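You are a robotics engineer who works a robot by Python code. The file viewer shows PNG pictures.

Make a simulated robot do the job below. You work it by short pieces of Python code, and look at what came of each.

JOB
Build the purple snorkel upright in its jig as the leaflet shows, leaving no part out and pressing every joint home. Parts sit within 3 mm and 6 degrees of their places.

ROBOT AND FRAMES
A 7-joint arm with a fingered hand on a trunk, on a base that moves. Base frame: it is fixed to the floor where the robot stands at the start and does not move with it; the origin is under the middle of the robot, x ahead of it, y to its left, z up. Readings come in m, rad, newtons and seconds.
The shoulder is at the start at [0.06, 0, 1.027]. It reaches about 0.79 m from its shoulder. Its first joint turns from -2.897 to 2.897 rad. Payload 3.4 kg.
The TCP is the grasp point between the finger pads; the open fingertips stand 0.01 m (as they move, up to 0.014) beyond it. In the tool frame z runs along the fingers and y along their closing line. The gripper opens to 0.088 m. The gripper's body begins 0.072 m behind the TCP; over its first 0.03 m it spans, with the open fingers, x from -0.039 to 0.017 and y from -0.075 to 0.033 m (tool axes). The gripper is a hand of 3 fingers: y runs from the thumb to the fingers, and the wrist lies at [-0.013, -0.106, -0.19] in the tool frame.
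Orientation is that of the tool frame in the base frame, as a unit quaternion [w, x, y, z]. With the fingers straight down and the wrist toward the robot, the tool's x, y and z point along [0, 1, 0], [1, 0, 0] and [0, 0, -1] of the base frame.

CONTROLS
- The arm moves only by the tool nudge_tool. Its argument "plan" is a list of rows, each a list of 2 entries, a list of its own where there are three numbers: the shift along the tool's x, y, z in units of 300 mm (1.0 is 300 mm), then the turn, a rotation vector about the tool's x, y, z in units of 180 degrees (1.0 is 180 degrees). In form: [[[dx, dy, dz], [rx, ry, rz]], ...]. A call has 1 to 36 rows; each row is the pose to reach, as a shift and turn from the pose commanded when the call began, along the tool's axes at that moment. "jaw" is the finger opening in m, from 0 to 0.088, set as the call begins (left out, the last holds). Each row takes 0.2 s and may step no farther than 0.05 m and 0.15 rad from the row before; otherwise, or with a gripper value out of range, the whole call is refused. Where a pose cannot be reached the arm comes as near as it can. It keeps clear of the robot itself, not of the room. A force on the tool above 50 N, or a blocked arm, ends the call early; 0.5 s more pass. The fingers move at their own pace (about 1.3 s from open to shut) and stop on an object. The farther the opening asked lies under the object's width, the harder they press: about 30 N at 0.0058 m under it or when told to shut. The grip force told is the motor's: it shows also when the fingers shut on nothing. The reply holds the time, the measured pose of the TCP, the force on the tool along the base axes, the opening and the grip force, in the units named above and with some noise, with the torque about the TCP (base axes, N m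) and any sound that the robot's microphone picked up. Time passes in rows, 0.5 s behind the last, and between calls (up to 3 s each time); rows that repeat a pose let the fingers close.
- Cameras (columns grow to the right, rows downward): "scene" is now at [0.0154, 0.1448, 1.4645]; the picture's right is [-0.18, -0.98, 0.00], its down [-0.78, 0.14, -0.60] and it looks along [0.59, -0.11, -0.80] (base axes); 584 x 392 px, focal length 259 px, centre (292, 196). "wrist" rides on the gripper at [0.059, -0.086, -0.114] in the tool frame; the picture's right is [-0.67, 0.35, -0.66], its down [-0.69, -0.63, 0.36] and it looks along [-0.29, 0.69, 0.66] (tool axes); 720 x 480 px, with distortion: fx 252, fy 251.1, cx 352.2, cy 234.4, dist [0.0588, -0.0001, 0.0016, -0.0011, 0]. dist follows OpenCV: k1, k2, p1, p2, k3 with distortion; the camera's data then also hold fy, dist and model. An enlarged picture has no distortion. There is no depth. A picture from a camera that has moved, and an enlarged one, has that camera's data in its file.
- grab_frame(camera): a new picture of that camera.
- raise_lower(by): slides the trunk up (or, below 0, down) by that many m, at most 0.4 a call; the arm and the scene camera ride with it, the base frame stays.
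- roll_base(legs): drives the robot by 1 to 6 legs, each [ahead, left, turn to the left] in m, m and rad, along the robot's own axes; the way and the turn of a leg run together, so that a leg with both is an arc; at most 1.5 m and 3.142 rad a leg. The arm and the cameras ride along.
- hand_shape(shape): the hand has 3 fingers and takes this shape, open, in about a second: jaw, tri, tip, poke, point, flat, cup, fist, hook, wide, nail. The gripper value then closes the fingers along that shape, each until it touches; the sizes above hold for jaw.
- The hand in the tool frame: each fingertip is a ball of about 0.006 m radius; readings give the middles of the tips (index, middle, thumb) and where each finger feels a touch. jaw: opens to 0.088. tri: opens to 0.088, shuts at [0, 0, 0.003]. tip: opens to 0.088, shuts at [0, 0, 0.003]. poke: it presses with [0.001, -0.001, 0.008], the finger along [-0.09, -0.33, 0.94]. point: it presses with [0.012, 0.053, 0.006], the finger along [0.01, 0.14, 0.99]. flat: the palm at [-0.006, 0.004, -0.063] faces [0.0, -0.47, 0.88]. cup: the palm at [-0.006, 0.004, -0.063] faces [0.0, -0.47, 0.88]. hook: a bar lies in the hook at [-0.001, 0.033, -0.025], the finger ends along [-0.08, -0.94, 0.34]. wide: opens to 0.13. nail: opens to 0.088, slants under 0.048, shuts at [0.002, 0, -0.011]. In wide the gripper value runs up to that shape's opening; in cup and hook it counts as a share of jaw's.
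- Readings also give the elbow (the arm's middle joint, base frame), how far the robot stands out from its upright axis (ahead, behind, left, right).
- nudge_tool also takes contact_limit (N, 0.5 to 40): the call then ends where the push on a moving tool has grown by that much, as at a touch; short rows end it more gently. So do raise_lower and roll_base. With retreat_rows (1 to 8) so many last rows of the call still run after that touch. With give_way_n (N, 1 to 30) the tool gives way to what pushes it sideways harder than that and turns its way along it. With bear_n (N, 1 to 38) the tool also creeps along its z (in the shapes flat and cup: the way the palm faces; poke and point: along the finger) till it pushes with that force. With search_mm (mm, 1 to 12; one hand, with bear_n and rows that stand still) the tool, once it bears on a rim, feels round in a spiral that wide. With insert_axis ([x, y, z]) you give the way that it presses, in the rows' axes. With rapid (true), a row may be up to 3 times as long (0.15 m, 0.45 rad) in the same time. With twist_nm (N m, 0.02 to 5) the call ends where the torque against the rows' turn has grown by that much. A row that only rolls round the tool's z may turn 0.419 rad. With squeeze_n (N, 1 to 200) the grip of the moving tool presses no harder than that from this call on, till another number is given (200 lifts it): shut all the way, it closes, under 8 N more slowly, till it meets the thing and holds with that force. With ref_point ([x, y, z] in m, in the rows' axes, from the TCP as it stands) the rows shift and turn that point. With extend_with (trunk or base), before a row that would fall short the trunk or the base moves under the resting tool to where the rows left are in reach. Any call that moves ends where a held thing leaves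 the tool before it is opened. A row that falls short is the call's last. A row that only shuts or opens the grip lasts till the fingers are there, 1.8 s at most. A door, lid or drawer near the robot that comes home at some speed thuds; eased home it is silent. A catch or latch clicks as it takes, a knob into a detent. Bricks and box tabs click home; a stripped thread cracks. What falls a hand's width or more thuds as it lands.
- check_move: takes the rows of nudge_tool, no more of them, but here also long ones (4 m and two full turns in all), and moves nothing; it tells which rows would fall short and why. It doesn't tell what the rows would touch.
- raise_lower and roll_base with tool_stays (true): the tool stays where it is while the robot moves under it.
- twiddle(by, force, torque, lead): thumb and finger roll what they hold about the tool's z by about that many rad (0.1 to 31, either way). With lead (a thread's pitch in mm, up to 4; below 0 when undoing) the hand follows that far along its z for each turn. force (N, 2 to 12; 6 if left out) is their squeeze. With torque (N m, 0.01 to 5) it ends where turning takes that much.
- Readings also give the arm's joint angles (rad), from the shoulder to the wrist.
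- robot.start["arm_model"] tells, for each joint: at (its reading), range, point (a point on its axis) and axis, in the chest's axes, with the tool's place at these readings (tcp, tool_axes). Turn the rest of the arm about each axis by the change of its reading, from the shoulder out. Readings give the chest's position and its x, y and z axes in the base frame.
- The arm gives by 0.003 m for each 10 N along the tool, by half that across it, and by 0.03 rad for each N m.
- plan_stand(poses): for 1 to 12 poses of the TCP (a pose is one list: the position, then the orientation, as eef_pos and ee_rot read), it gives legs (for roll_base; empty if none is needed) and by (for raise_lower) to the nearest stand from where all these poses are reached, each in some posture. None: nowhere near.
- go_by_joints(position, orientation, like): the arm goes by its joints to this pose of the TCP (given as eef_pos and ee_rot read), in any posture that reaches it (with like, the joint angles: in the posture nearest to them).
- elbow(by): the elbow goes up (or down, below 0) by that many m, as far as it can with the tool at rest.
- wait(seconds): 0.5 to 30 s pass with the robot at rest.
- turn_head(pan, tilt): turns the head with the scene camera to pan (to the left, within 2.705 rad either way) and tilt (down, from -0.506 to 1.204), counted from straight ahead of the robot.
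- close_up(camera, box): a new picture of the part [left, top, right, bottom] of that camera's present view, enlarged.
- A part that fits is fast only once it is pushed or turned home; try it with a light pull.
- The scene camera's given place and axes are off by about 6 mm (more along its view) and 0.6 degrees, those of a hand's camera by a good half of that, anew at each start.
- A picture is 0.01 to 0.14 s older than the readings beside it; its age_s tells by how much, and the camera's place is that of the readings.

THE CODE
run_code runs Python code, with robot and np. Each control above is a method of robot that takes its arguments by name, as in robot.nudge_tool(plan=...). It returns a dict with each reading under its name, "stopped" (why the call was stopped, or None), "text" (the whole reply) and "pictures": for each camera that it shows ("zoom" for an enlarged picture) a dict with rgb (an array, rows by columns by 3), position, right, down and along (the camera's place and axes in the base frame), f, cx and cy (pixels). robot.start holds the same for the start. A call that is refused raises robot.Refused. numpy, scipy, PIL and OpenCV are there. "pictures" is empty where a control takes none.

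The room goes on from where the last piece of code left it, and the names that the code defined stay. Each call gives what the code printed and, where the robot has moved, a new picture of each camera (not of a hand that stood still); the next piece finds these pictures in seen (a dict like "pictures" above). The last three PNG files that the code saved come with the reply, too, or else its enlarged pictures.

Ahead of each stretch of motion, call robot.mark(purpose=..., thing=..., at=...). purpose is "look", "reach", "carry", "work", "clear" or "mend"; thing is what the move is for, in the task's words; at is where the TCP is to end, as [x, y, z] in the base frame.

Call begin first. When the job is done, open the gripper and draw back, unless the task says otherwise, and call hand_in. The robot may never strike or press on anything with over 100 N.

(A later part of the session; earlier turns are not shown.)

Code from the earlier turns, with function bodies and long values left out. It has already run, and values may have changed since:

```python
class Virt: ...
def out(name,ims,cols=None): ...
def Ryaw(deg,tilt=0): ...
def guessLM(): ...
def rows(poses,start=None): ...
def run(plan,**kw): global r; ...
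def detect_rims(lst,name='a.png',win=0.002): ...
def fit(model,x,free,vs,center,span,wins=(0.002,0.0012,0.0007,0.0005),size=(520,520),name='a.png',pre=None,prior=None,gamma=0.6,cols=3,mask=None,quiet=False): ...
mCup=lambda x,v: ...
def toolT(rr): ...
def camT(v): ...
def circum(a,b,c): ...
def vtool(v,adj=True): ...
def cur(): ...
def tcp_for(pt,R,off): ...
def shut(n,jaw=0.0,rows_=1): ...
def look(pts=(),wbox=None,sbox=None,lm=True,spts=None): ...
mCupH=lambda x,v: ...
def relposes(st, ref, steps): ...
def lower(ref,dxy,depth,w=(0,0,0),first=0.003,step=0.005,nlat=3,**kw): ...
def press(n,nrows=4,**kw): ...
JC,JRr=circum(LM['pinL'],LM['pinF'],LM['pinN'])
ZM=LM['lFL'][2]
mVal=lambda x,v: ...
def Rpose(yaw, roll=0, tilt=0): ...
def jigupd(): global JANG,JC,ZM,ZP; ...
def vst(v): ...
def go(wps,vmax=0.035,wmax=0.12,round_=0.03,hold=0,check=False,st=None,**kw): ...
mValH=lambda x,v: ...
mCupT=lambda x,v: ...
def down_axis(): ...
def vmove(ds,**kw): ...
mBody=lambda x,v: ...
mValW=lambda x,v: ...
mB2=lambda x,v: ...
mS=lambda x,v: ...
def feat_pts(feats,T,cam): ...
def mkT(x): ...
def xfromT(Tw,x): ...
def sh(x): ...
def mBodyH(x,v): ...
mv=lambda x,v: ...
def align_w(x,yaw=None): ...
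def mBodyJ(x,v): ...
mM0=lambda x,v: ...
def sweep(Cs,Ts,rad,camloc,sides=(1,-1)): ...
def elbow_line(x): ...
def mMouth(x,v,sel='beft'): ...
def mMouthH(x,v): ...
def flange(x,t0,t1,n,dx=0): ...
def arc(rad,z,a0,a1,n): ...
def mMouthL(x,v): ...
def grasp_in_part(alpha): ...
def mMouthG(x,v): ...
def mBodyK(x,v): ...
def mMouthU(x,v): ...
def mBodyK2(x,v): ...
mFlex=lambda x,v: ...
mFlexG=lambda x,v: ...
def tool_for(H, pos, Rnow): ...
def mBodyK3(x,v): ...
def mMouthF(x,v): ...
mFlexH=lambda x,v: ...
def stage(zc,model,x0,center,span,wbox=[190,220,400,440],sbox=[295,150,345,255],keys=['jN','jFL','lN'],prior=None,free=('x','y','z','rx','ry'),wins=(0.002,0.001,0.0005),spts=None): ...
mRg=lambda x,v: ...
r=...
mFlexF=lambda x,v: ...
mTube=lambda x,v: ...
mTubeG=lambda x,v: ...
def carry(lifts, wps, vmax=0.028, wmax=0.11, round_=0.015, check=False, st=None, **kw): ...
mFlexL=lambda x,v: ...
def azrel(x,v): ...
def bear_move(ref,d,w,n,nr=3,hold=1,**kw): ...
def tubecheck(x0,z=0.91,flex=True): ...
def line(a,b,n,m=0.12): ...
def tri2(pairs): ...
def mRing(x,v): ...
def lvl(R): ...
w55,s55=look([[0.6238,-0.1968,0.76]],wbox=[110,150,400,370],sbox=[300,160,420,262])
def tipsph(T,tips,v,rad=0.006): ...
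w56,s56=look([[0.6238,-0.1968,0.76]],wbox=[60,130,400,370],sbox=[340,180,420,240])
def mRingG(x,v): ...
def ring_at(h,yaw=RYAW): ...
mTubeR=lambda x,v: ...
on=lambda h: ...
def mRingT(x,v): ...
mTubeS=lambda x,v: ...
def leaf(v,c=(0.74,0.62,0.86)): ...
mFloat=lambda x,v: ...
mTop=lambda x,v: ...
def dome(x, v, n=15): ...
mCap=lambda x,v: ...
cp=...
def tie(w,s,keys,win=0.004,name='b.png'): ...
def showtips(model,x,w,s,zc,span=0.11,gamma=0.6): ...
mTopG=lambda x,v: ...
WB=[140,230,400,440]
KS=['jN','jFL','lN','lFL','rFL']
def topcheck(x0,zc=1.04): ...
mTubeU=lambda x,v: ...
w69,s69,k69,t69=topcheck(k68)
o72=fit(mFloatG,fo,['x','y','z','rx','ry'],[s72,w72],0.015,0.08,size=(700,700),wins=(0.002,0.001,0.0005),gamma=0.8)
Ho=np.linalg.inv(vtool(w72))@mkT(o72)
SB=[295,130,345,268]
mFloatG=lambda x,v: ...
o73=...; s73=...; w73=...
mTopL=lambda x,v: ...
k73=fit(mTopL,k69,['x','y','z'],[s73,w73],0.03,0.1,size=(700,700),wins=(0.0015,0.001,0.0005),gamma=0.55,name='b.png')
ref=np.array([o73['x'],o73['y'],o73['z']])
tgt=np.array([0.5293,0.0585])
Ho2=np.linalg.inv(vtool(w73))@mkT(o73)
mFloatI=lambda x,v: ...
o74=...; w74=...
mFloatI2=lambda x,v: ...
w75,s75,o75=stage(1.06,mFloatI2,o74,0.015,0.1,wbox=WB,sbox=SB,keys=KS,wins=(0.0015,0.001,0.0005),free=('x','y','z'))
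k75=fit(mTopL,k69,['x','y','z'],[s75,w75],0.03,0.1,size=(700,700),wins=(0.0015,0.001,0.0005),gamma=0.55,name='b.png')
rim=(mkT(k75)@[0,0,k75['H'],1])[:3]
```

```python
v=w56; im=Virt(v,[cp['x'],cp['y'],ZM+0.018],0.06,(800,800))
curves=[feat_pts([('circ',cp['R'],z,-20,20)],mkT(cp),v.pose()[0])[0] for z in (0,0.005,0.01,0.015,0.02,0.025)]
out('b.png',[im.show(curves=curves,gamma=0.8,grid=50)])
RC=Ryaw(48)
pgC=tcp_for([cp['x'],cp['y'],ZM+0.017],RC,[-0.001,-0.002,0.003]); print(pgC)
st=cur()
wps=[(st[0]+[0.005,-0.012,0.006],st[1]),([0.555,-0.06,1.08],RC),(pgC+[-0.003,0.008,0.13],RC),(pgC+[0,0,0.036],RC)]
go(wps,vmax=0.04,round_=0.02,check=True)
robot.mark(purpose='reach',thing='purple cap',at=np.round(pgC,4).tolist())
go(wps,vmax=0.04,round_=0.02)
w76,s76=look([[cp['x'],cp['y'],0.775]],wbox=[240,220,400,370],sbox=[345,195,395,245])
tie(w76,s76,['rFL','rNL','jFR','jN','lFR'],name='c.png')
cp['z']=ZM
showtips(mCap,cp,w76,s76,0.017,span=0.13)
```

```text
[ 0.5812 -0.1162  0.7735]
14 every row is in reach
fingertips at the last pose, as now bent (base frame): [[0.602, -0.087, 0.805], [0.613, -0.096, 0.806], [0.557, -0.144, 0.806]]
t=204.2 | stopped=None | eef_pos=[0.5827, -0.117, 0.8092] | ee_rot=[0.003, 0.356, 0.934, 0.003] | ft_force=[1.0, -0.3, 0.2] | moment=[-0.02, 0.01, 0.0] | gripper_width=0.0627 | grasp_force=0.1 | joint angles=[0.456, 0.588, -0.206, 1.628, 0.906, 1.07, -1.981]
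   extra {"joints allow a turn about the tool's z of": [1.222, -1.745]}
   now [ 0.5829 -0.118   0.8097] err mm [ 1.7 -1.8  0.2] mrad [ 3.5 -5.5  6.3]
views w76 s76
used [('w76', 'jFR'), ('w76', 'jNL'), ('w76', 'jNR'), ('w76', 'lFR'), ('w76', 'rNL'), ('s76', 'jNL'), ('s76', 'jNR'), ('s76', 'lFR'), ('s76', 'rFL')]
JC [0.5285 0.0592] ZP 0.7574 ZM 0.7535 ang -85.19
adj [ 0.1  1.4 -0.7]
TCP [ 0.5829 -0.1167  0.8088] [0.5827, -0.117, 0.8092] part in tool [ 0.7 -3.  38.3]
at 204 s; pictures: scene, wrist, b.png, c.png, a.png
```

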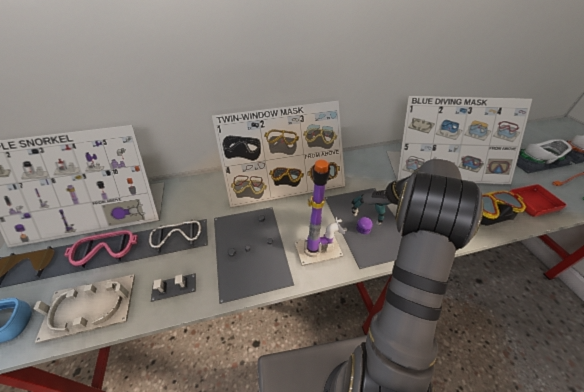

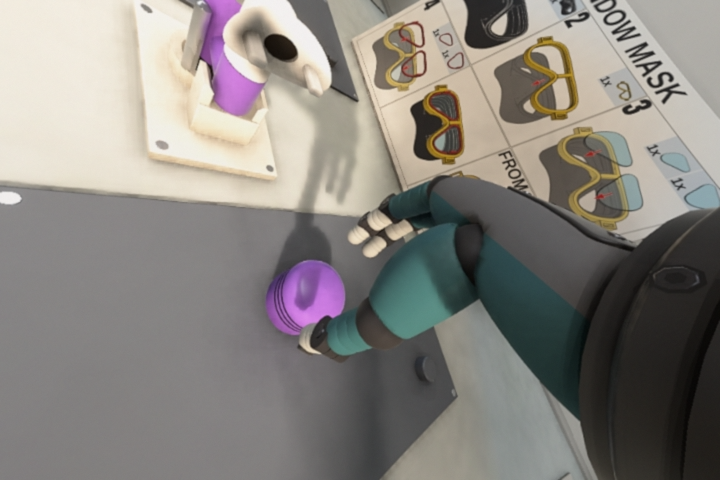

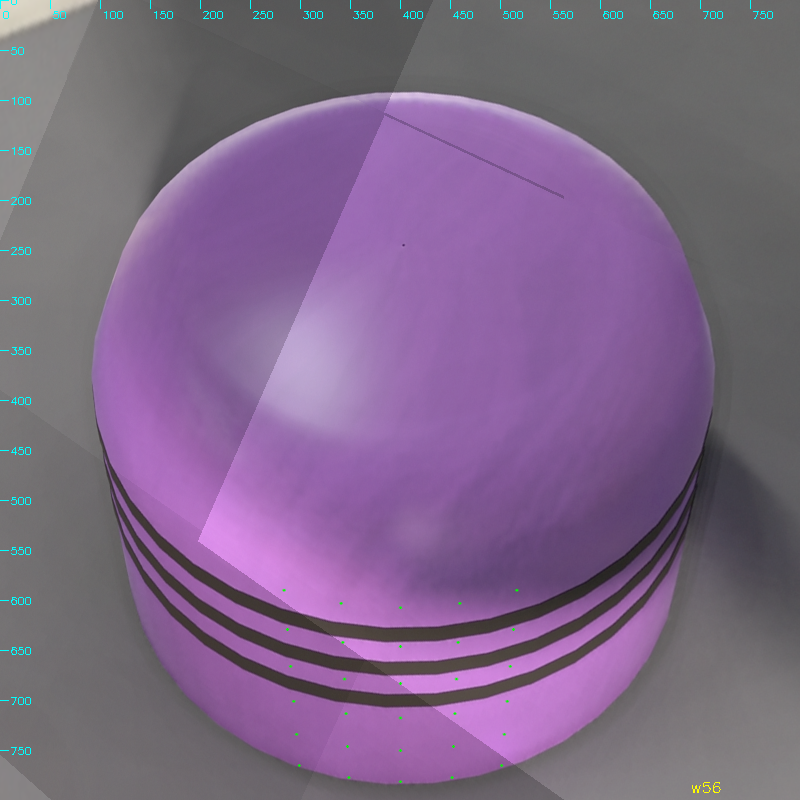

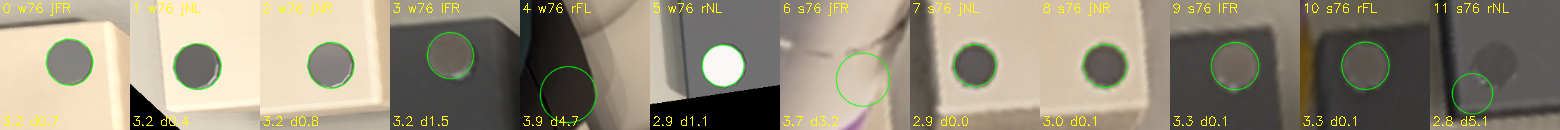

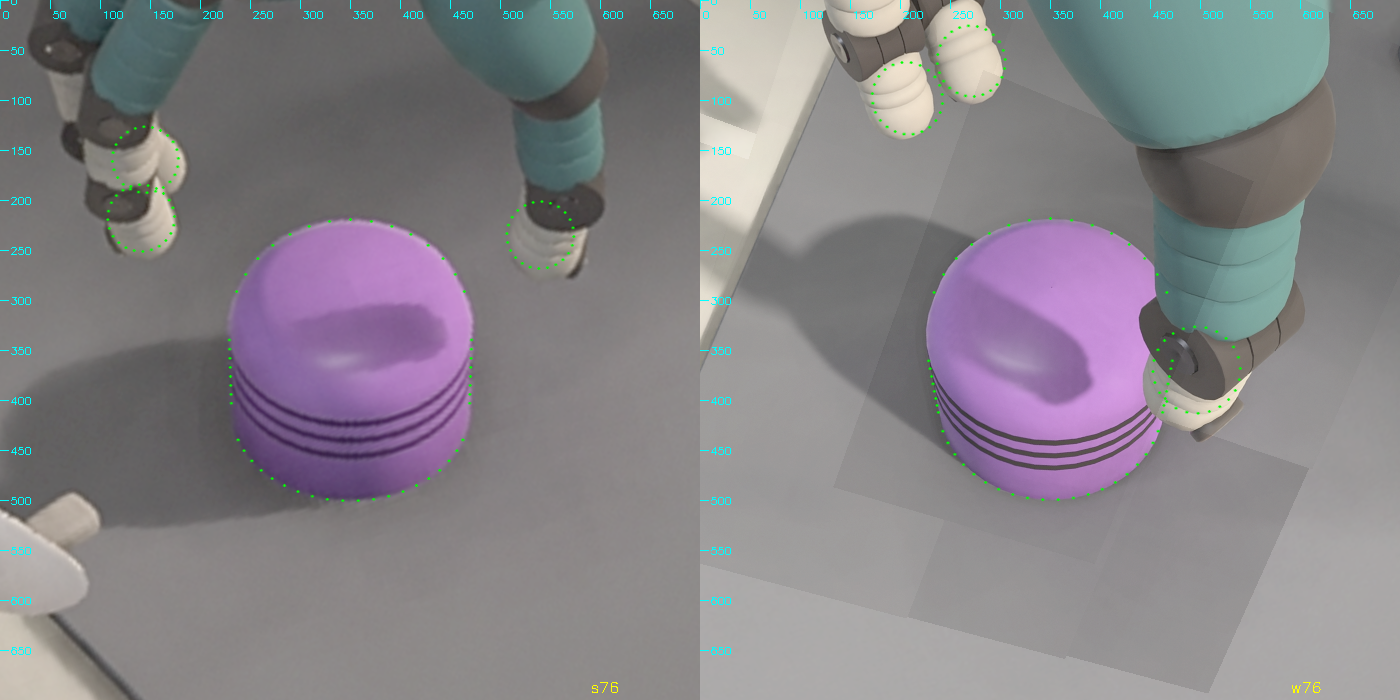

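```python
def mCap2(x,v):
    a0,a1=(-65,65) if v.cam=='scene' else (-70,25)
    f=[('circ',x['R'],0.0003,a0,a1),('limb',x['R'],0.002,0.010,4,(1,-1) if v.cam=='scene' else (-1,))]
    for i in range(3):
        for sgn in (-1,1): f.append(('circ',x['R'],x['z1']+i*x['dz']+sgn*x['hw'],max(a0,-55),min(a1,55)))
    return f
cp.update(z1=0.0125,dz=0.0045,hw=0.0009)
cp=fit(mCap2,cp,['x','y','R','z1','dz','hw'],[s76,w76,w56,w55],0.018,0.06,size=(390,390),wins=(0.0005,0.0004),gamma=0.8,name='b.png',cols=4)
pgC=tcp_for([cp['x'],cp['y'],ZM+0.017],RC,[-0.001,-0.002,0.003])
go([(pgC,RC)],vmax=0.01,st=vst(w76))
w77,s77=look([[cp['x'],cp['y'],0.775]],wbox=[270,220,400,360],sbox=[345,200,395,245])
tie(w77,s77,['rNL','jFR','jN','lFR'],name='c.png')
showtips(mCap,cp,w77,s77,0.017,span=0.11)
```

```text
{'x': (580.93, 0.05), 'y': (-118.51, 0.03), 'R': (22.54, 0.05), 'z1': (12.91, 0.07), 'dz': (4.5, 0.04), 'hw': (0.78, 0.03)} med 0.063 n 365
t=206.1 | stopped=None | eef_pos=[0.5811, -0.1153, 0.7747] | ee_rot=[-0.001, 0.36, 0.933, -0.003] | ft_force=[-0.5, 0.2, 1.4] | moment=[0.0, 0.02, -0.01] | gripper_width=0.0627 | grasp_force=0.1 | joint angles=[0.466, 0.653, -0.185, 1.649, 0.937, 1.002, -2.039]
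   extra {"joints allow a turn about the tool's z of": [1.222, -1.745]}
   now [ 0.5813 -0.116   0.7739] err mm [-0.3  0.3  0.5] mrad [-5.   6.2 -1.3]
views w77 s77
used [('w77', 'jFR'), ('w77', 'jNR'), ('w77', 'lFR'), ('s77', 'jNL'), ('s77', 'jNR')]
JC [0.5285 0.0592] ZP 0.7574 ZM 0.7535 ang -85.18
adj [-0.1 -0.5 -0.3]
TCP [ 0.5813 -0.1164  0.7738] [0.5811, -0.1153, 0.7747] part in tool [-1.1 -1.8  3.3]
at 206 s; pictures: scene, wrist, b.png, c.png, a.png
```

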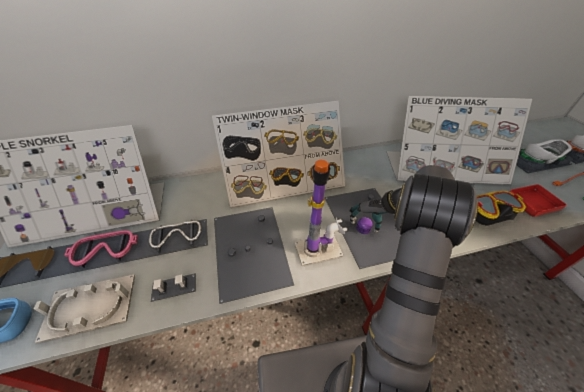

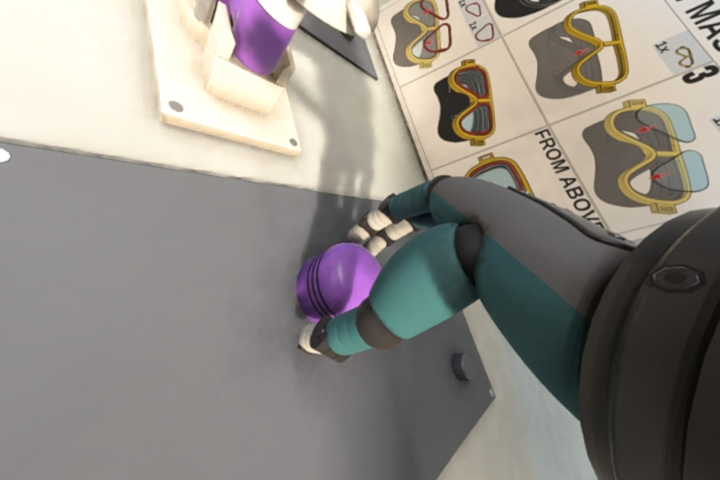

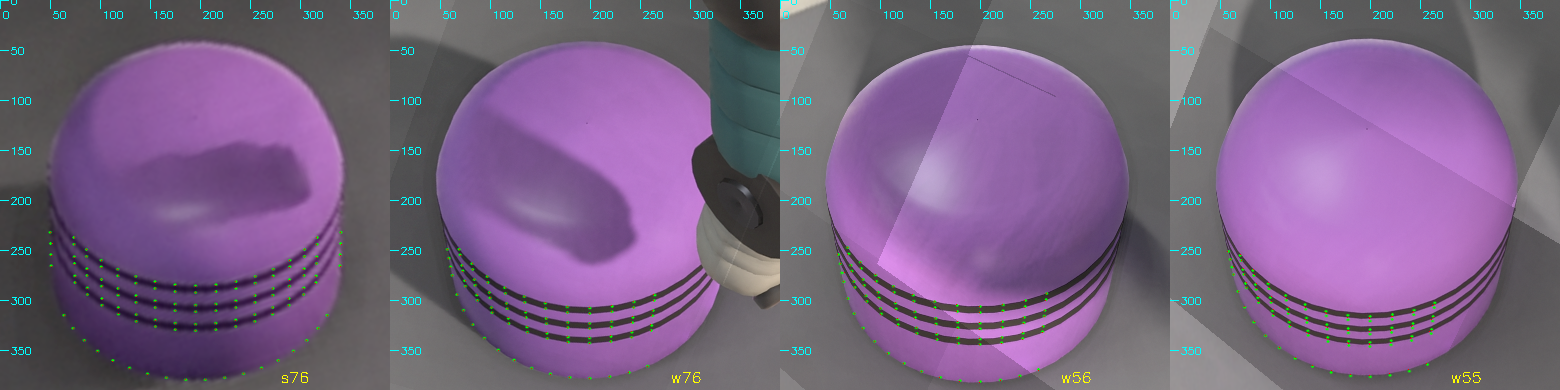

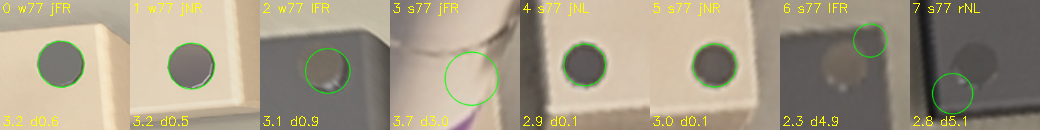

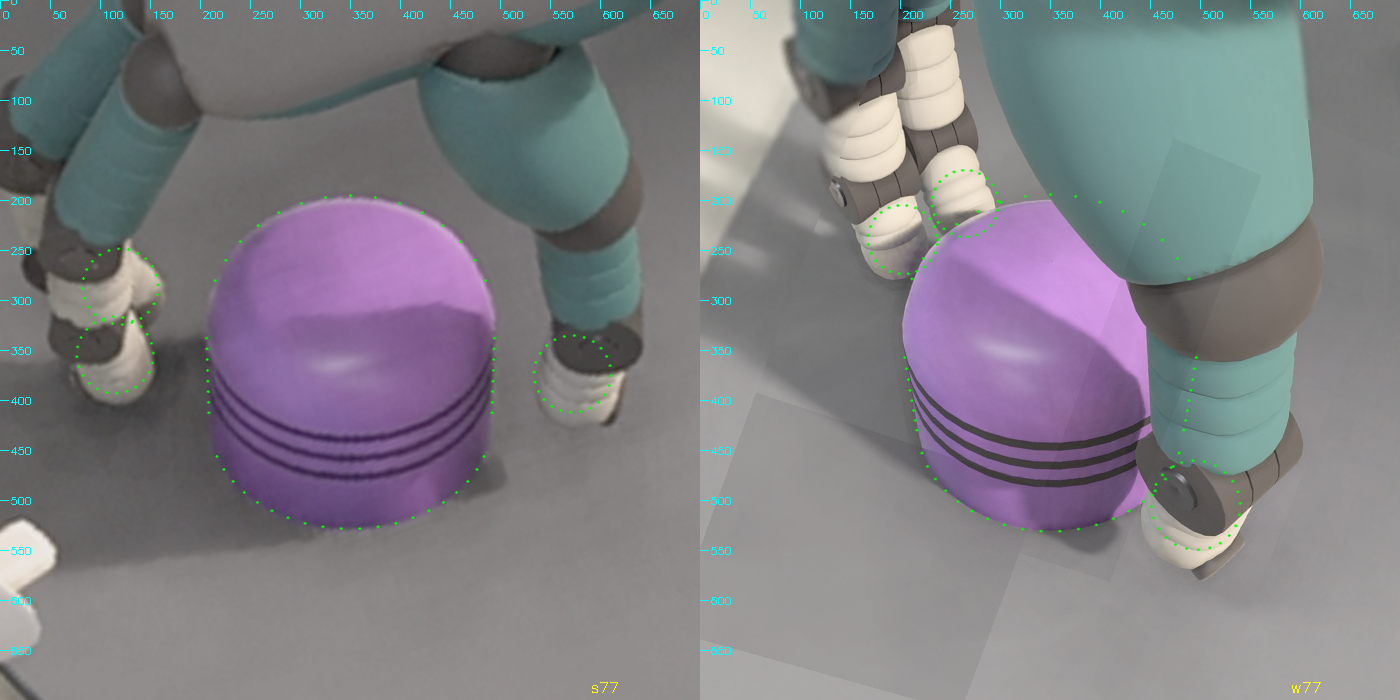

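```python
shut(11,rows_=3)
w78,s78=look([[cp['x'],cp['y'],0.775]],wbox=[270,220,400,360],sbox=[345,200,395,245])
tie(w78,s78,['jFR','jN','lFR'],name='b.png')
def mCap3(x,v):
    a0,a1=(-55,50) if v.cam=='scene' else (-70,12)
    f=[('circ',x['R'],0.0003,a0-10,a1),('limb',x['R'],0.002,0.008,4,(1,-1) if v.cam=='scene' else (-1,))]
    for i in range(3):
        for sgn in (-1,1): f.append(('circ',x['R'],x['z1']+i*x['dz']+sgn*x['hw'],max(a0,-60),min(a1,55)))
    return f
def fitcap(x0,s,w,name='a.png'):
    out_=lambda x,v:[('circ',x['R'],0.0003,-70,60 if v.cam=='scene' else 10),('limb',x['R'],0.002,0.008,4,(1,-1) if v.cam=='scene' else (-1,)),('limb',x['R'],0.01,0.022,6,(-1,))][:2 if v.cam=='scene' else 3]
    x=fit(out_,x0,['x','y','z'],[s,w],0.015,0.1,size=(700,700),wins=(0.003,0.0015,0.0008),gamma=0.8,name=None,quiet=True)
    x=fit(mCap3,x,['x','y','z','rx','ry'],[s,w],0.015,0.1,size=(700,700),wins=(0.0006,0.0005,0.0004),gamma=0.8,name=name); sh(x); return x
c78=fitcap(cp,s78,w78)
```

```text
t=208.0 | stopped=None | eef_pos=[0.581, -0.1153, 0.7747] | ee_rot=[-0.001, 0.36, 0.933, -0.003] | ft_force=[0.1, -0.4, 0.5] | moment=[-0.01, 0.01, -0.01] | gripper_width=0.0364 | grasp_force=8.0 | joint angles=[0.466, 0.653, -0.185, 1.649, 0.937, 1.002, -2.039]
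   extra {'mean force': [0.02, -0.08, 0.02], 'touch': [[0.0034, 0.0171, 0.0031], [-0.0064, 0.0181, 0.0027], [-0.0012, -0.0256, 0.0022]], "joints allow a turn about the tool's z of": [1.222, -1.745]}
   tips [[0.0048, 0.02, 0.0026], [-0.0086, 0.0218, 0.0036], [0.0004, -0.0305, 0.0025]]
views w78 s78
used [('w78', 'jFR'), ('w78', 'jNR'), ('w78', 'lFR'), ('s78', 'jNL'), ('s78', 'jNR')]
JC [0.5284 0.0592] ZP 0.7574 ZM 0.7535 ang -85.18
adj [ 0.1 -0.2 -0.3]
{'x': (579.18, 0.09), 'y': (-120.36, 0.08), 'z': (753.58, 0.13), 'rx': (2.47, 3.31), 'ry': (25.37, 3.57)} med 0.057 n 191
{'x': 579.2, 'y': -120.4, 'z': 753.6, 'rx': 2.5, 'ry': 25.4} yaw 0.0
at 208 s; pictures: scene, wrist, b.png, a.png
```

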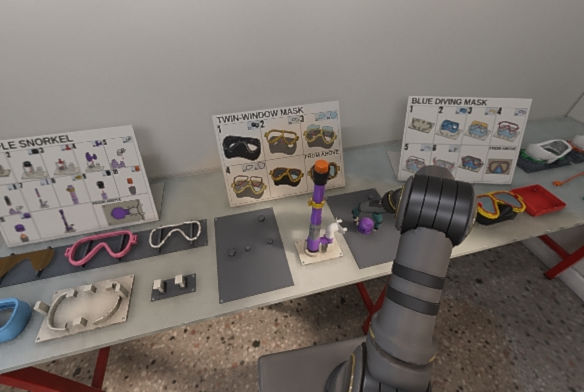

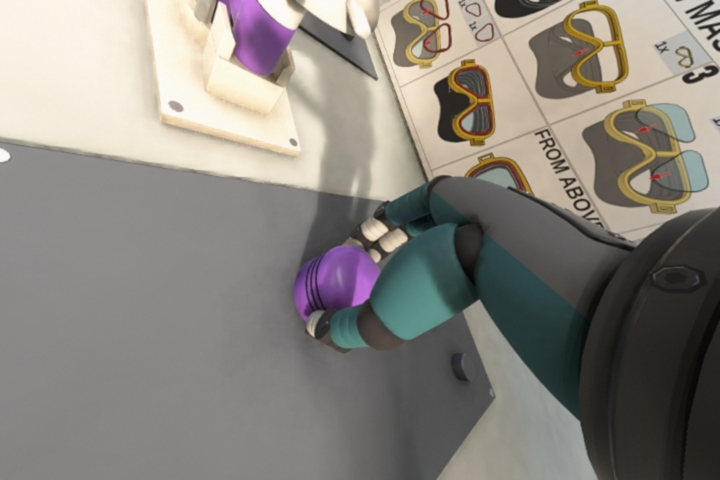

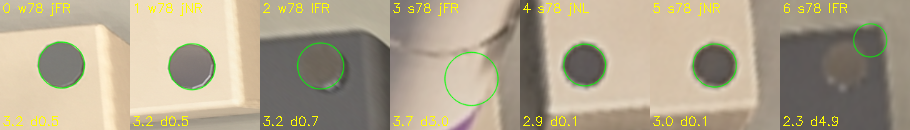

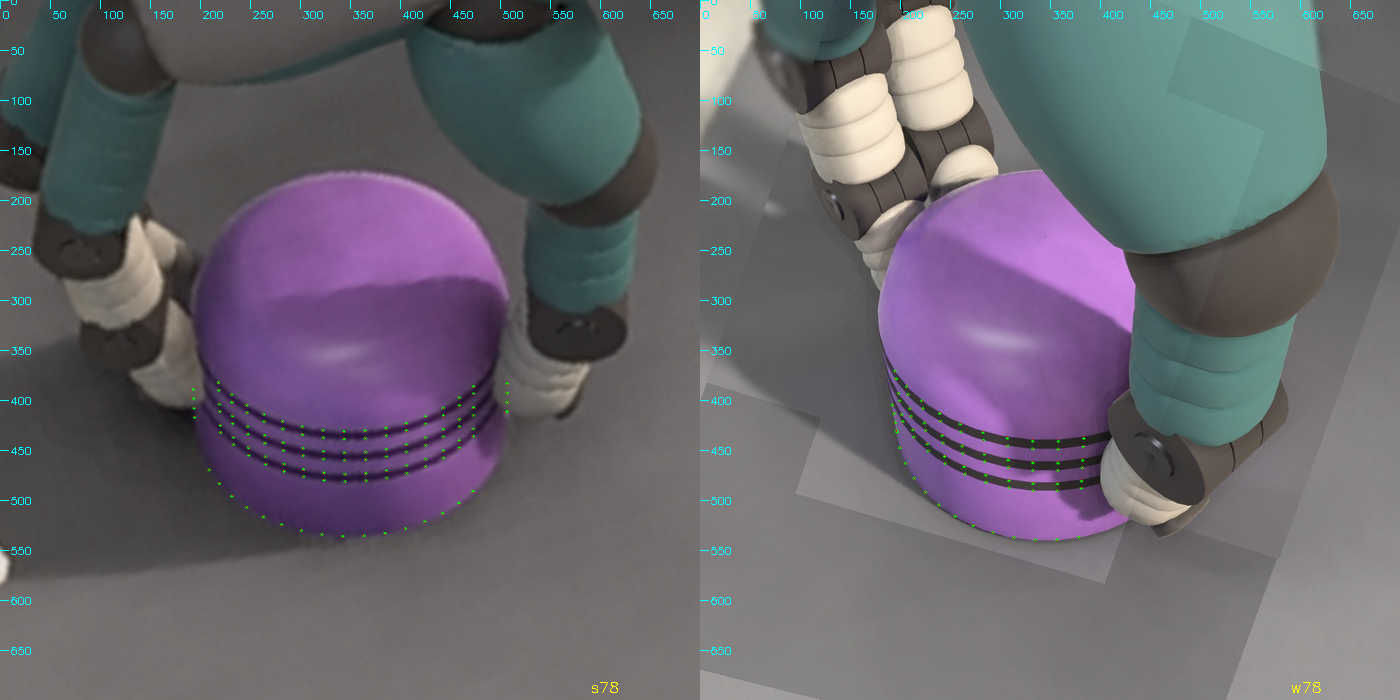

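```python
Hc=np.linalg.inv(vtool(w78))@mkT(c78); print(np.round(Hc[:3,3],4))
pt,Rt2=tool_for(Hc,[rim[0],rim[1],1.081],Ryaw(52)); print(pt)
st=vst(w78)
wps=[(st[0]+[0,0.002,0.07],st[1]),([0.568,-0.09,0.99],st[1]),([0.55,-0.03,1.117],Rt2),(pt+[0.003,-0.012,0.012],Rt2),(pt,Rt2)]
ps=carry([0.002,0.006,0.014],wps,vmax=0.034,check=True,st=st)
for p,R in ps[-8:]: print(np.round(p+R@Hc[:3,3],4))
robot.mark(purpose='carry',thing='purple cap',at=np.round(pt,4).tolist())
carry([0.002,0.006,0.014],wps,vmax=0.034,st=st)
```

```text
[-0.0012 -0.0044  0.0201]
[0.5309 0.0624 1.1011]
20 every row is in reach
fingertips at the last pose, as now bent (base frame): [[0.537, 0.081, 1.099], [0.549, 0.073, 1.099], [0.509, 0.039, 1.099]]
[ 0.5567 -0.0625  1.0371]
[ 0.5529 -0.0491  1.0654]
[ 0.5489 -0.0343  1.0913]
[ 0.5431 -0.0067  1.0955]
[0.5372 0.023  1.0941]
[0.5328 0.0439 1.0907]
[0.5304 0.0547 1.0844]
[0.5295 0.0581 1.081 ]
t=212.6 | stopped=None | eef_pos=[0.5291, 0.0606, 1.1018] | ee_rot=[0.015, 0.327, 0.945, 0.004] | ft_force=[-0.2, -0.3, -0.5] | moment=[-0.04, -0.01, -0.01] | gripper_width=0.0356 | grasp_force=8.0 | joint angles=[0.183, -0.077, -0.063, 1.531, 0.593, 1.4, -1.178]
   extra {'touch': [[0.0041, 0.0159, 0.0028], [-0.0085, 0.0164, 0.0025], [-0.0017, -0.0257, 0.0024]], "joints allow a turn about the tool's z of": [2.618, -0.873]}
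   now [0.5291 0.0621 1.1003] err mm [-1.8 -0.3 -0.9] mrad [ 5.5 -4.7 -1.5] tips [[0.0048, 0.02, 0.0026], [-0.0098, 0.0209, 0.0031], [0.0011, -0.03, 0.0022]]
at 213 s; pictures: scene, wrist
```

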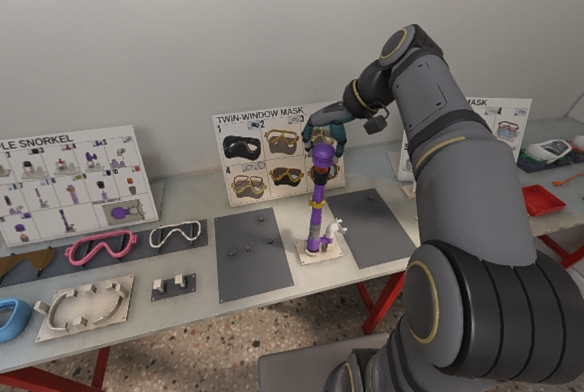

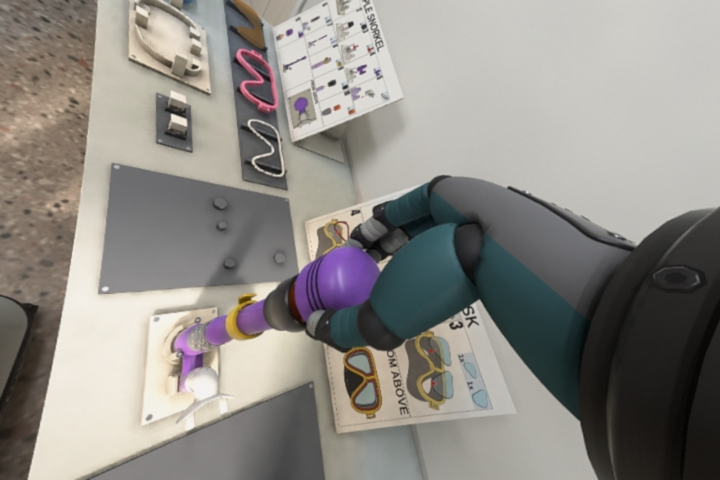

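```python
SB=[295,125,348,268]
def capcheck(x0):
    w,s=look([[JC[0],JC[1],1.07]],wbox=WB,sbox=SB)
    tie(w,s,KS,win=0.003,name='c.png')
    c=fitcap(x0(w) if callable(x0) else x0,s,w)
    t=fit(mTubeU,t69,['x','y','rx','ry'],[s,w],0.09,0.2,size=(700,700),wins=(0.002,0.001,0.0005),gamma=0.8,name=None)
    mK=lambda x,v:[('limb',x['Rb'],0.001,0.006,4,(1,-1)),('circ',x['Rb'],0.0003,-70,70)]
    k=dict(k69); Tk=mkT(t)@np.linalg.inv(mkT(t69))@mkT(k69); k=xfromT(Tk,k69)
    k=fit(mK,k,['x','y','z'],[s,w],0.02,0.1,size=(700,700),wins=(0.001,0.0005),gamma=0.6,name='b.png',prior={'z':(1.0257,0.0003)}); rim=(mkT(k)@[0,0,k['H'],1])[:3]
    print('rim',np.round(rim*1000,1),'cap bottom - rim',np.round((np.array([c['x'],c['y'],c['z']])-rim)*1000,1),'tube tilt',round(t['rx']*1000,1),round(t['ry']*1000,1))
    return w,s,c,t,k,rim
w79,s79,c79,t79,k79,rim79=capcheck(lambda w: xfromT(vtool(w)@Hc,c78))
```

```text
views w79 s79
used [('w79', 'jFL'), ('w79', 'jNL'), ('w79', 'jNR'), ('w79', 'lFL'), ('w79', 'lNL'), ('w79', 'lNR'), ('w79', 'rFL'), ('s79', 'jFL'), ('s79', 'jNL'), ('s79', 'jNR'), ('s79', 'lFL'), ('s79', 'lNL'), ('s79', 'rFL')]
JC [0.5284 0.0592] ZP 0.7574 ZM 0.7535 ang -85.18
adj [0.4 0.4 0.8]
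{'x': (528.64, 0.09), 'y': (57.13, 0.08), 'z': (1081.51, 0.11), 'rx': (-11.16, 2.91), 'ry': (-17.65, 3.6)} med 0.039 n 187
{'x': 528.6, 'y': 57.1, 'z': 1081.5, 'rx': -11.2, 'ry': -17.6} yaw 4.06
{'x': (528.66, 0.06), 'y': (59.03, 0.06), 'rx': (4.54, 0.74), 'ry': (4.15, 1.37)} med 0.067 n 119
{'x': (529.38, 0.12), 'y': (58.35, 0.07), 'z': (1025.65, 0.15)} med 0.063 n 54
rim [ 529.6   58.  1063. ] cap bottom - rim [-0.9 -0.9 18.5] tube tilt 4.5 4.2
at 213 s; pictures: c.png, a.png, b.png
```

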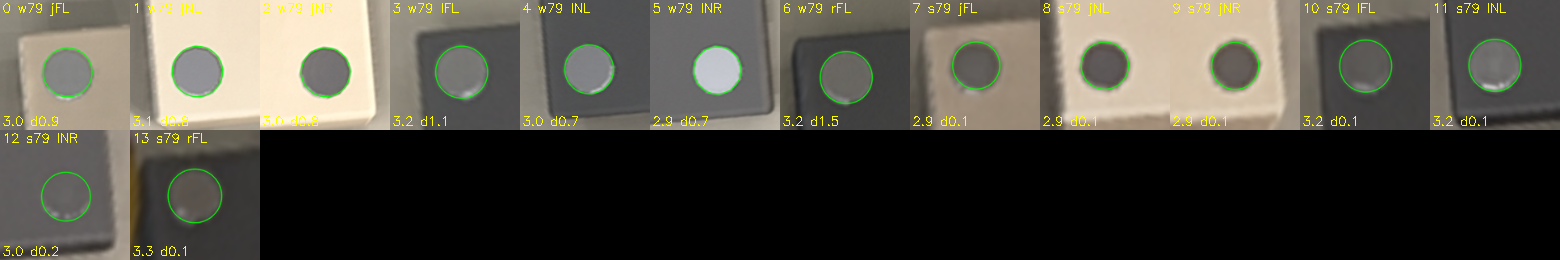

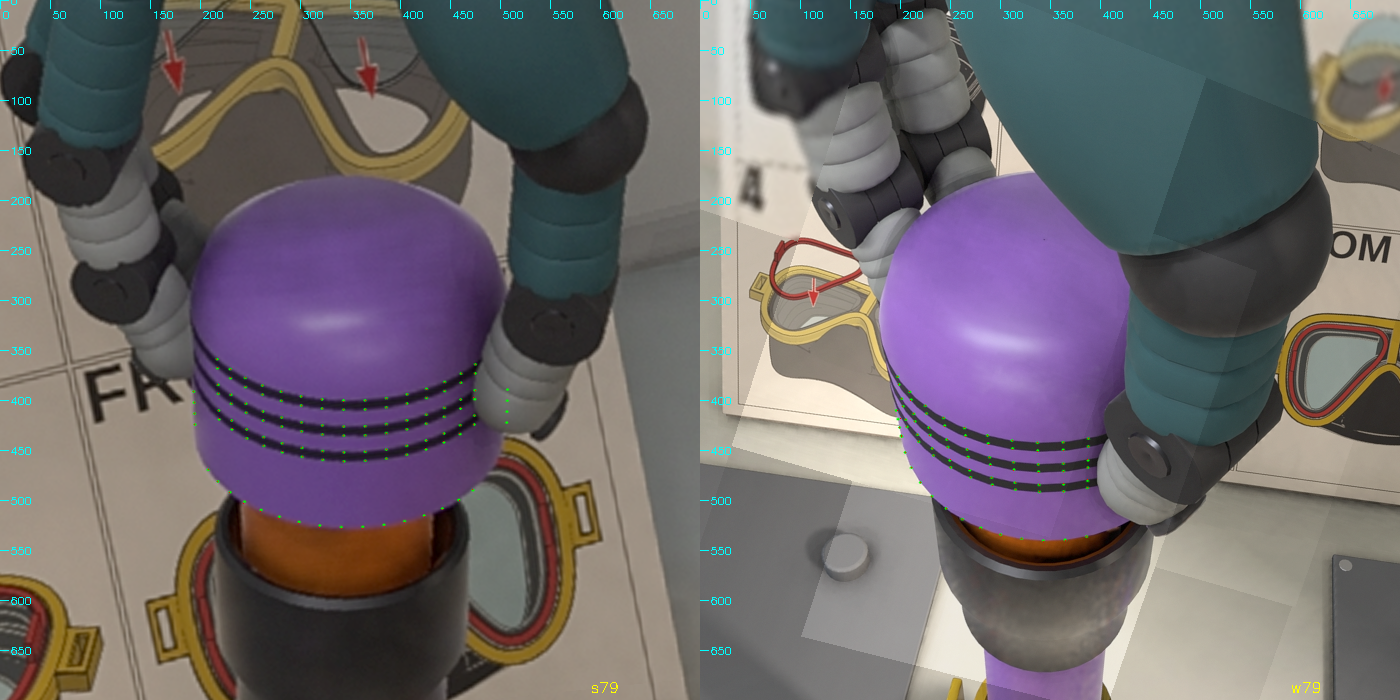

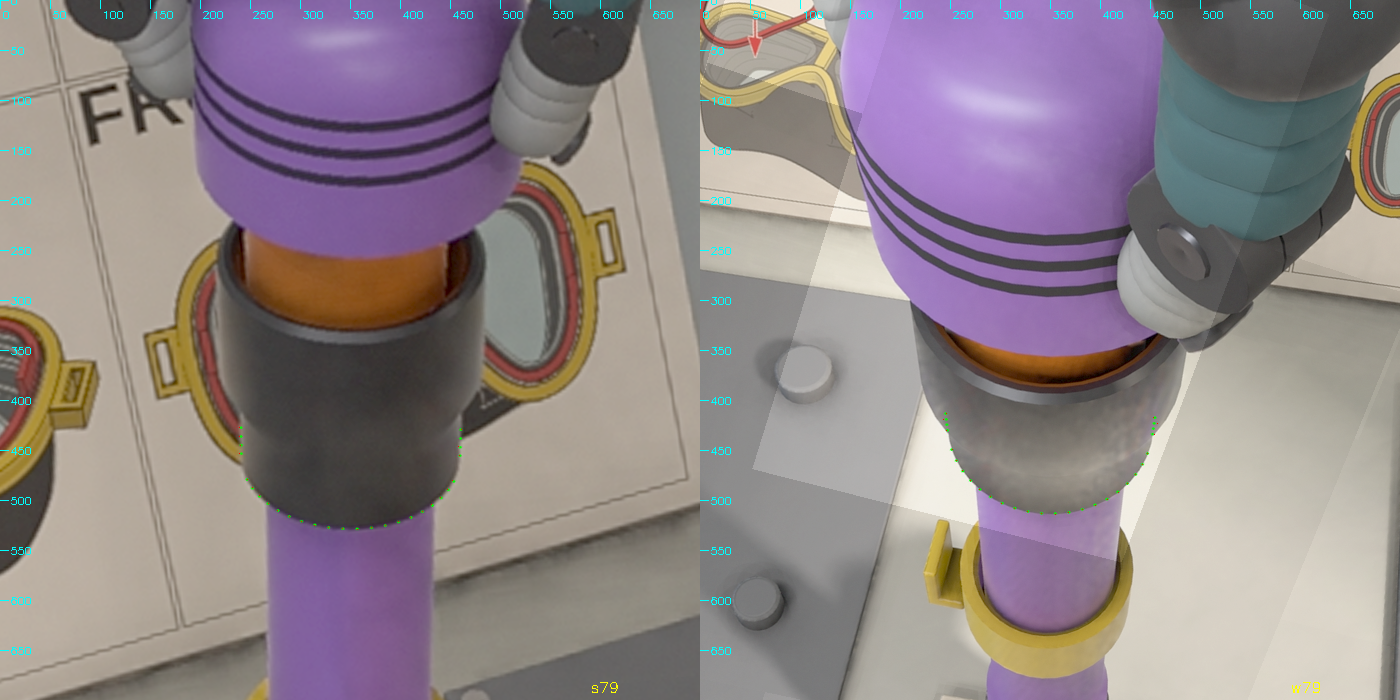

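```python
ref=np.array([c79['x'],c79['y'],c79['z']]); tgt=np.array([0.5295,0.0582])
robot.mark(purpose='carry',thing='purple cap',at=[0.530,0.062,1.071])
lower(ref,tgt-ref[:2],0.031,w=[0.014,0.019,0],first=0.009,step=0.0045,nlat=3,contact_limit=4)
Hc2=np.linalg.inv(vtool(w79))@mkT(c79)
w80,s80,c80,t80,k80,rim80=capcheck(lambda w: xfromT(vtool(w)@Hc2,c79))
```

```text
t=215.0 | stopped=stopped in row 8: the force on the tool changed by as much as was asked; the commanded pose now lies on the row's line, as far along as the tool got | eef_pos=[0.5302, 0.0625, 1.0753] | ee_rot=[0.001, 0.326, 0.945, 0.004] | ft_force=[-0.5, 0.4, 0.4] | moment=[-0.05, 0.0, -0.04] | gripper_width=0.0358 | grasp_force=10.1 | joint angles=[0.182, -0.072, -0.065, 1.606, 0.602, 1.351, -1.21]
   extra {'touch': [[0.0042, 0.016, 0.0034], [-0.0066, 0.0172, 0.0028], [-0.0022, -0.0258, 0.0031]], "joints allow a turn about the tool's z of": [2.618, -1.047], 'heard': 'snap', 'stopped in row 8': "the force on the tool changed by as much as was asked; the commanded pose now lies on the row's line, as far along as the tool got"}
   moved mm [  2.9   1.1 -25.7] planned [  1.2   0.8 -30.9]
    ['heard: snap', "stopped in row 8: the force on the tool changed by as much as was asked; the commanded pose now lies on the row's line, as far along as the tool got"]
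views w80 s80
used [('w80', 'jFL'), ('w80', 'jNL'), ('w80', 'jNR'), ('w80', 'lFL'), ('w80', 'lNL'), ('w80', 'lNR'), ('w80', 'rFL'), ('s80', 'jFL'), ('s80', 'jNL'), ('s80', 'jNR'), ('s80', 'lFL'), ('s80', 'lNL'), ('s80', 'lNR'), ('s80', 'rFL')]
JC [0.5284 0.0592] ZP 0.7574 ZM 0.7535 ang -85.18
adj [-0.7  0.4  0.3]
{'x': (529.8, 0.1), 'y': (58.17, 0.12), 'z': (1055.58, 0.11), 'rx': (4.65, 4.0), 'ry': (14.16, 3.59)} med 0.054 n 190
{'x': 529.8, 'y': 58.2, 'z': 1055.6, 'rx': 4.6, 'ry': 14.2} yaw 4.04
{'x': (528.86, 0.06), 'y': (59.08, 0.06), 'rx': (4.28, 0.72), 'ry': (4.79, 1.35)} med 0.062 n 120
{'x': (529.67, 0.12), 'y': (58.45, 0.06), 'z': (1025.74, 0.14)} med 0.055 n 56
rim [ 529.9   58.1 1063.1] cap bottom - rim [-0.1  0.  -7.5] tube tilt 4.3 4.8
at 215 s; pictures: scene, wrist, c.png, a.png, b.png
```

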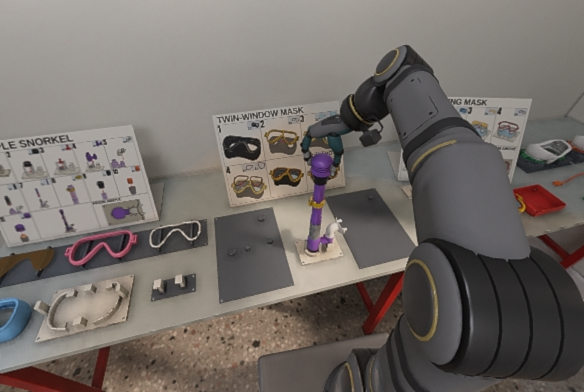

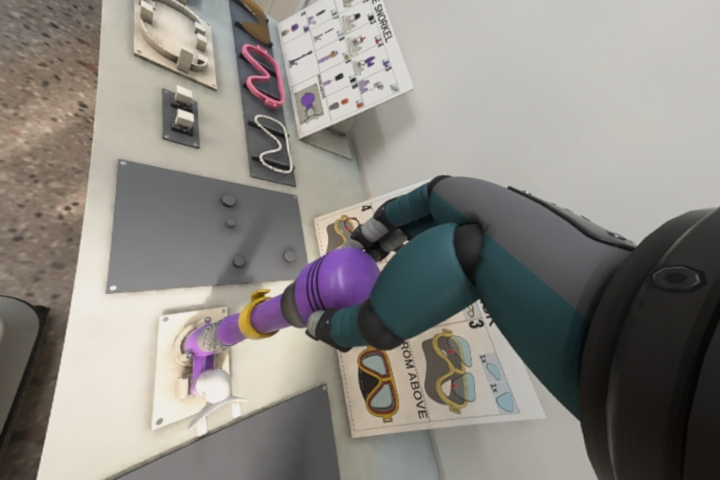

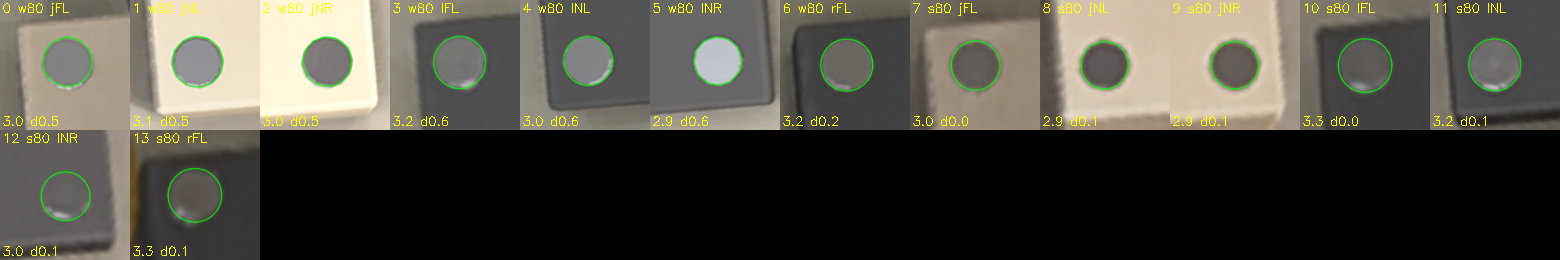

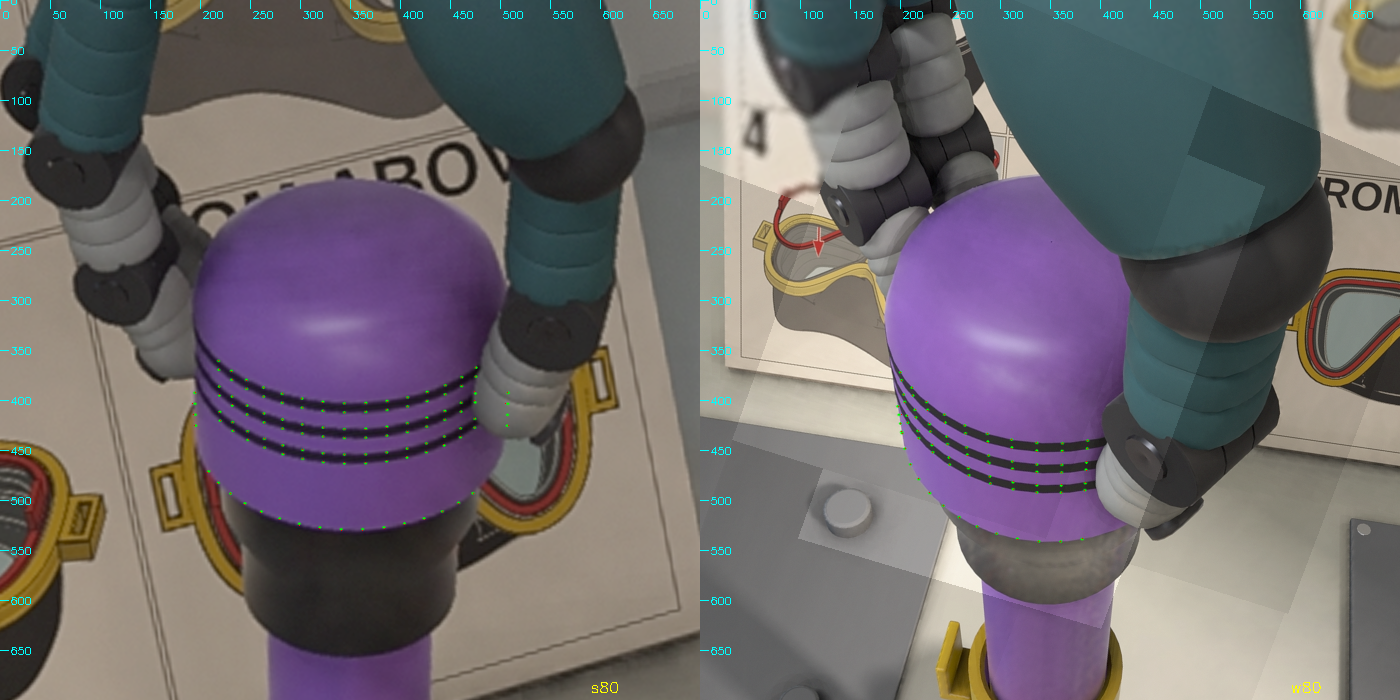

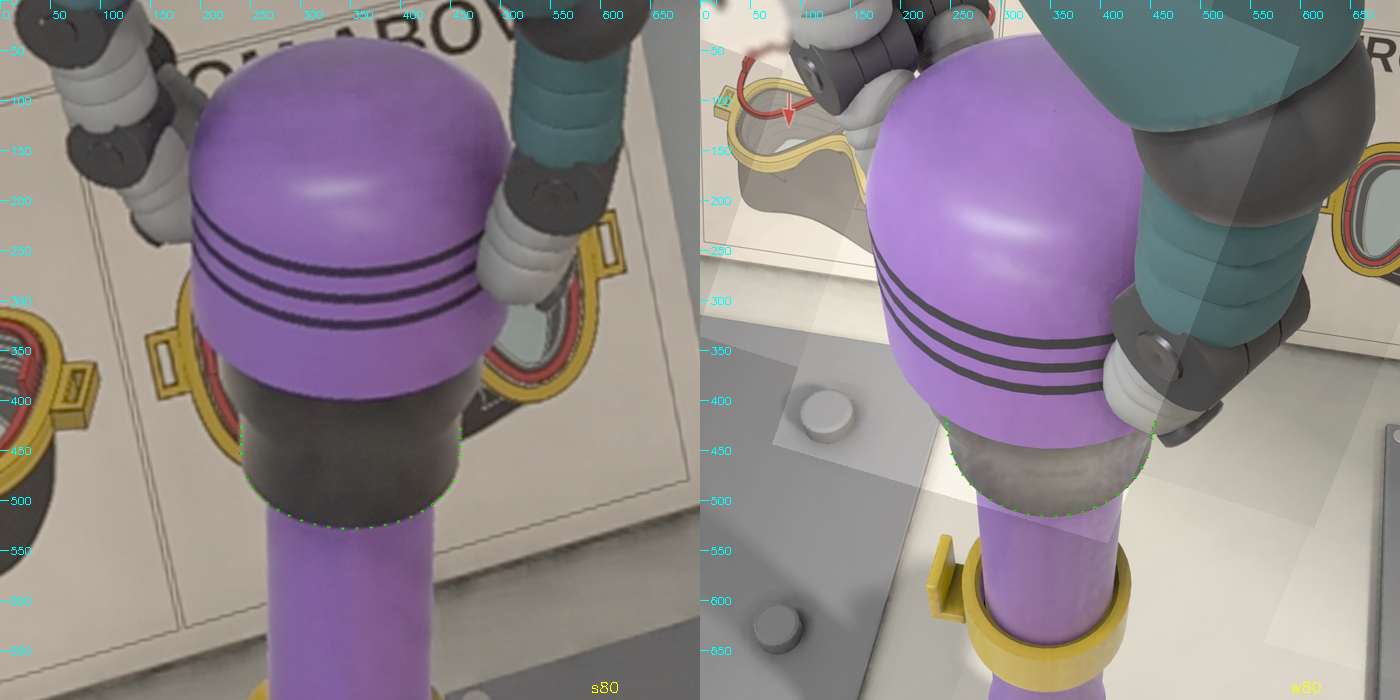

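```python
robot.mark(purpose='work',thing='purple cap onto the black top',at=[0.529,0.0635,1.073])
ref=np.array([c80['x'],c80['y'],c80['z']+0.017])
bear_move(ref,[-0.001,0.001,0],[-0.004,-0.008,0],13,nr=2,hold=3,squeeze_n=13)
x0=dict(c80); x0['x']-=0.001; x0['y']+=0.001
w81,s81,c81,t81,k81,rim81=capcheck(x0)
```

```text
t=216.1 | stopped=None | eef_pos=[0.5281, 0.0639, 1.0723] | ee_rot=[0.006, 0.328, 0.945, 0.007] | ft_force=[-0.3, 1.3, 12.3] | moment=[-0.06, 0.02, 0.0] | gripper_width=0.0348 | grasp_force=13.4 | joint angles=[0.18, -0.089, -0.063, 1.635, 0.606, 1.33, -1.218]
   extra {'mean force': [-0.39, 0.47, 10.88], 'touch': [[0.0029, 0.0159, 0.0033], [-0.0077, 0.0167, 0.0025], [-0.0019, -0.0259, 0.0032]], "joints allow a turn about the tool's z of": [2.618, -1.047]}
    [] [[0.0048, 0.0192, 0.0036], [-0.0089, 0.0202, 0.002], [0.0004, -0.0295, 0.0033]]
views w81 s81
used [('w81', 'jFL'), ('w81', 'jNL'), ('w81', 'jNR'), ('w81', 'lFL'), ('w81', 'lNL'), ('w81', 'lNR'), ('w81', 'rFL'), ('s81', 'jFL'), ('s81', 'jNL'), ('s81', 'jNR'), ('s81', 'lFL'), ('s81', 'lNL'), ('s81', 'lNR'), ('s81', 'rFL')]
JC [0.5284 0.0592] ZP 0.7574 ZM 0.7535 ang -85.18
adj [ 0.9  0.  -0.9]
{'x': (528.23, 0.09), 'y': (59.03, 0.1), 'z': (1055.16, 0.11), 'rx': (2.41, 3.38), 'ry': (7.06, 3.68)} med 0.046 n 190
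{'x': 528.2, 'y': 59.0, 'z': 1055.2, 'rx': 2.4, 'ry': 7.1} yaw 4.04
{'x': (527.99, 0.07), 'y': (59.46, 0.06), 'rx': (2.14, 0.73), 'ry': (-0.04, 1.36)} med 0.071 n 120
{'x': (528.25, 0.13), 'y': (59.17, 0.06), 'z': (1025.32, 0.16)} med 0.036 n 56
rim [ 528.3   58.9 1062.7] cap bottom - rim [-0.1  0.1 -7.5] tube tilt 2.1 -0.0
at 216 s; pictures: scene, wrist, c.png, a.png, b.png
```

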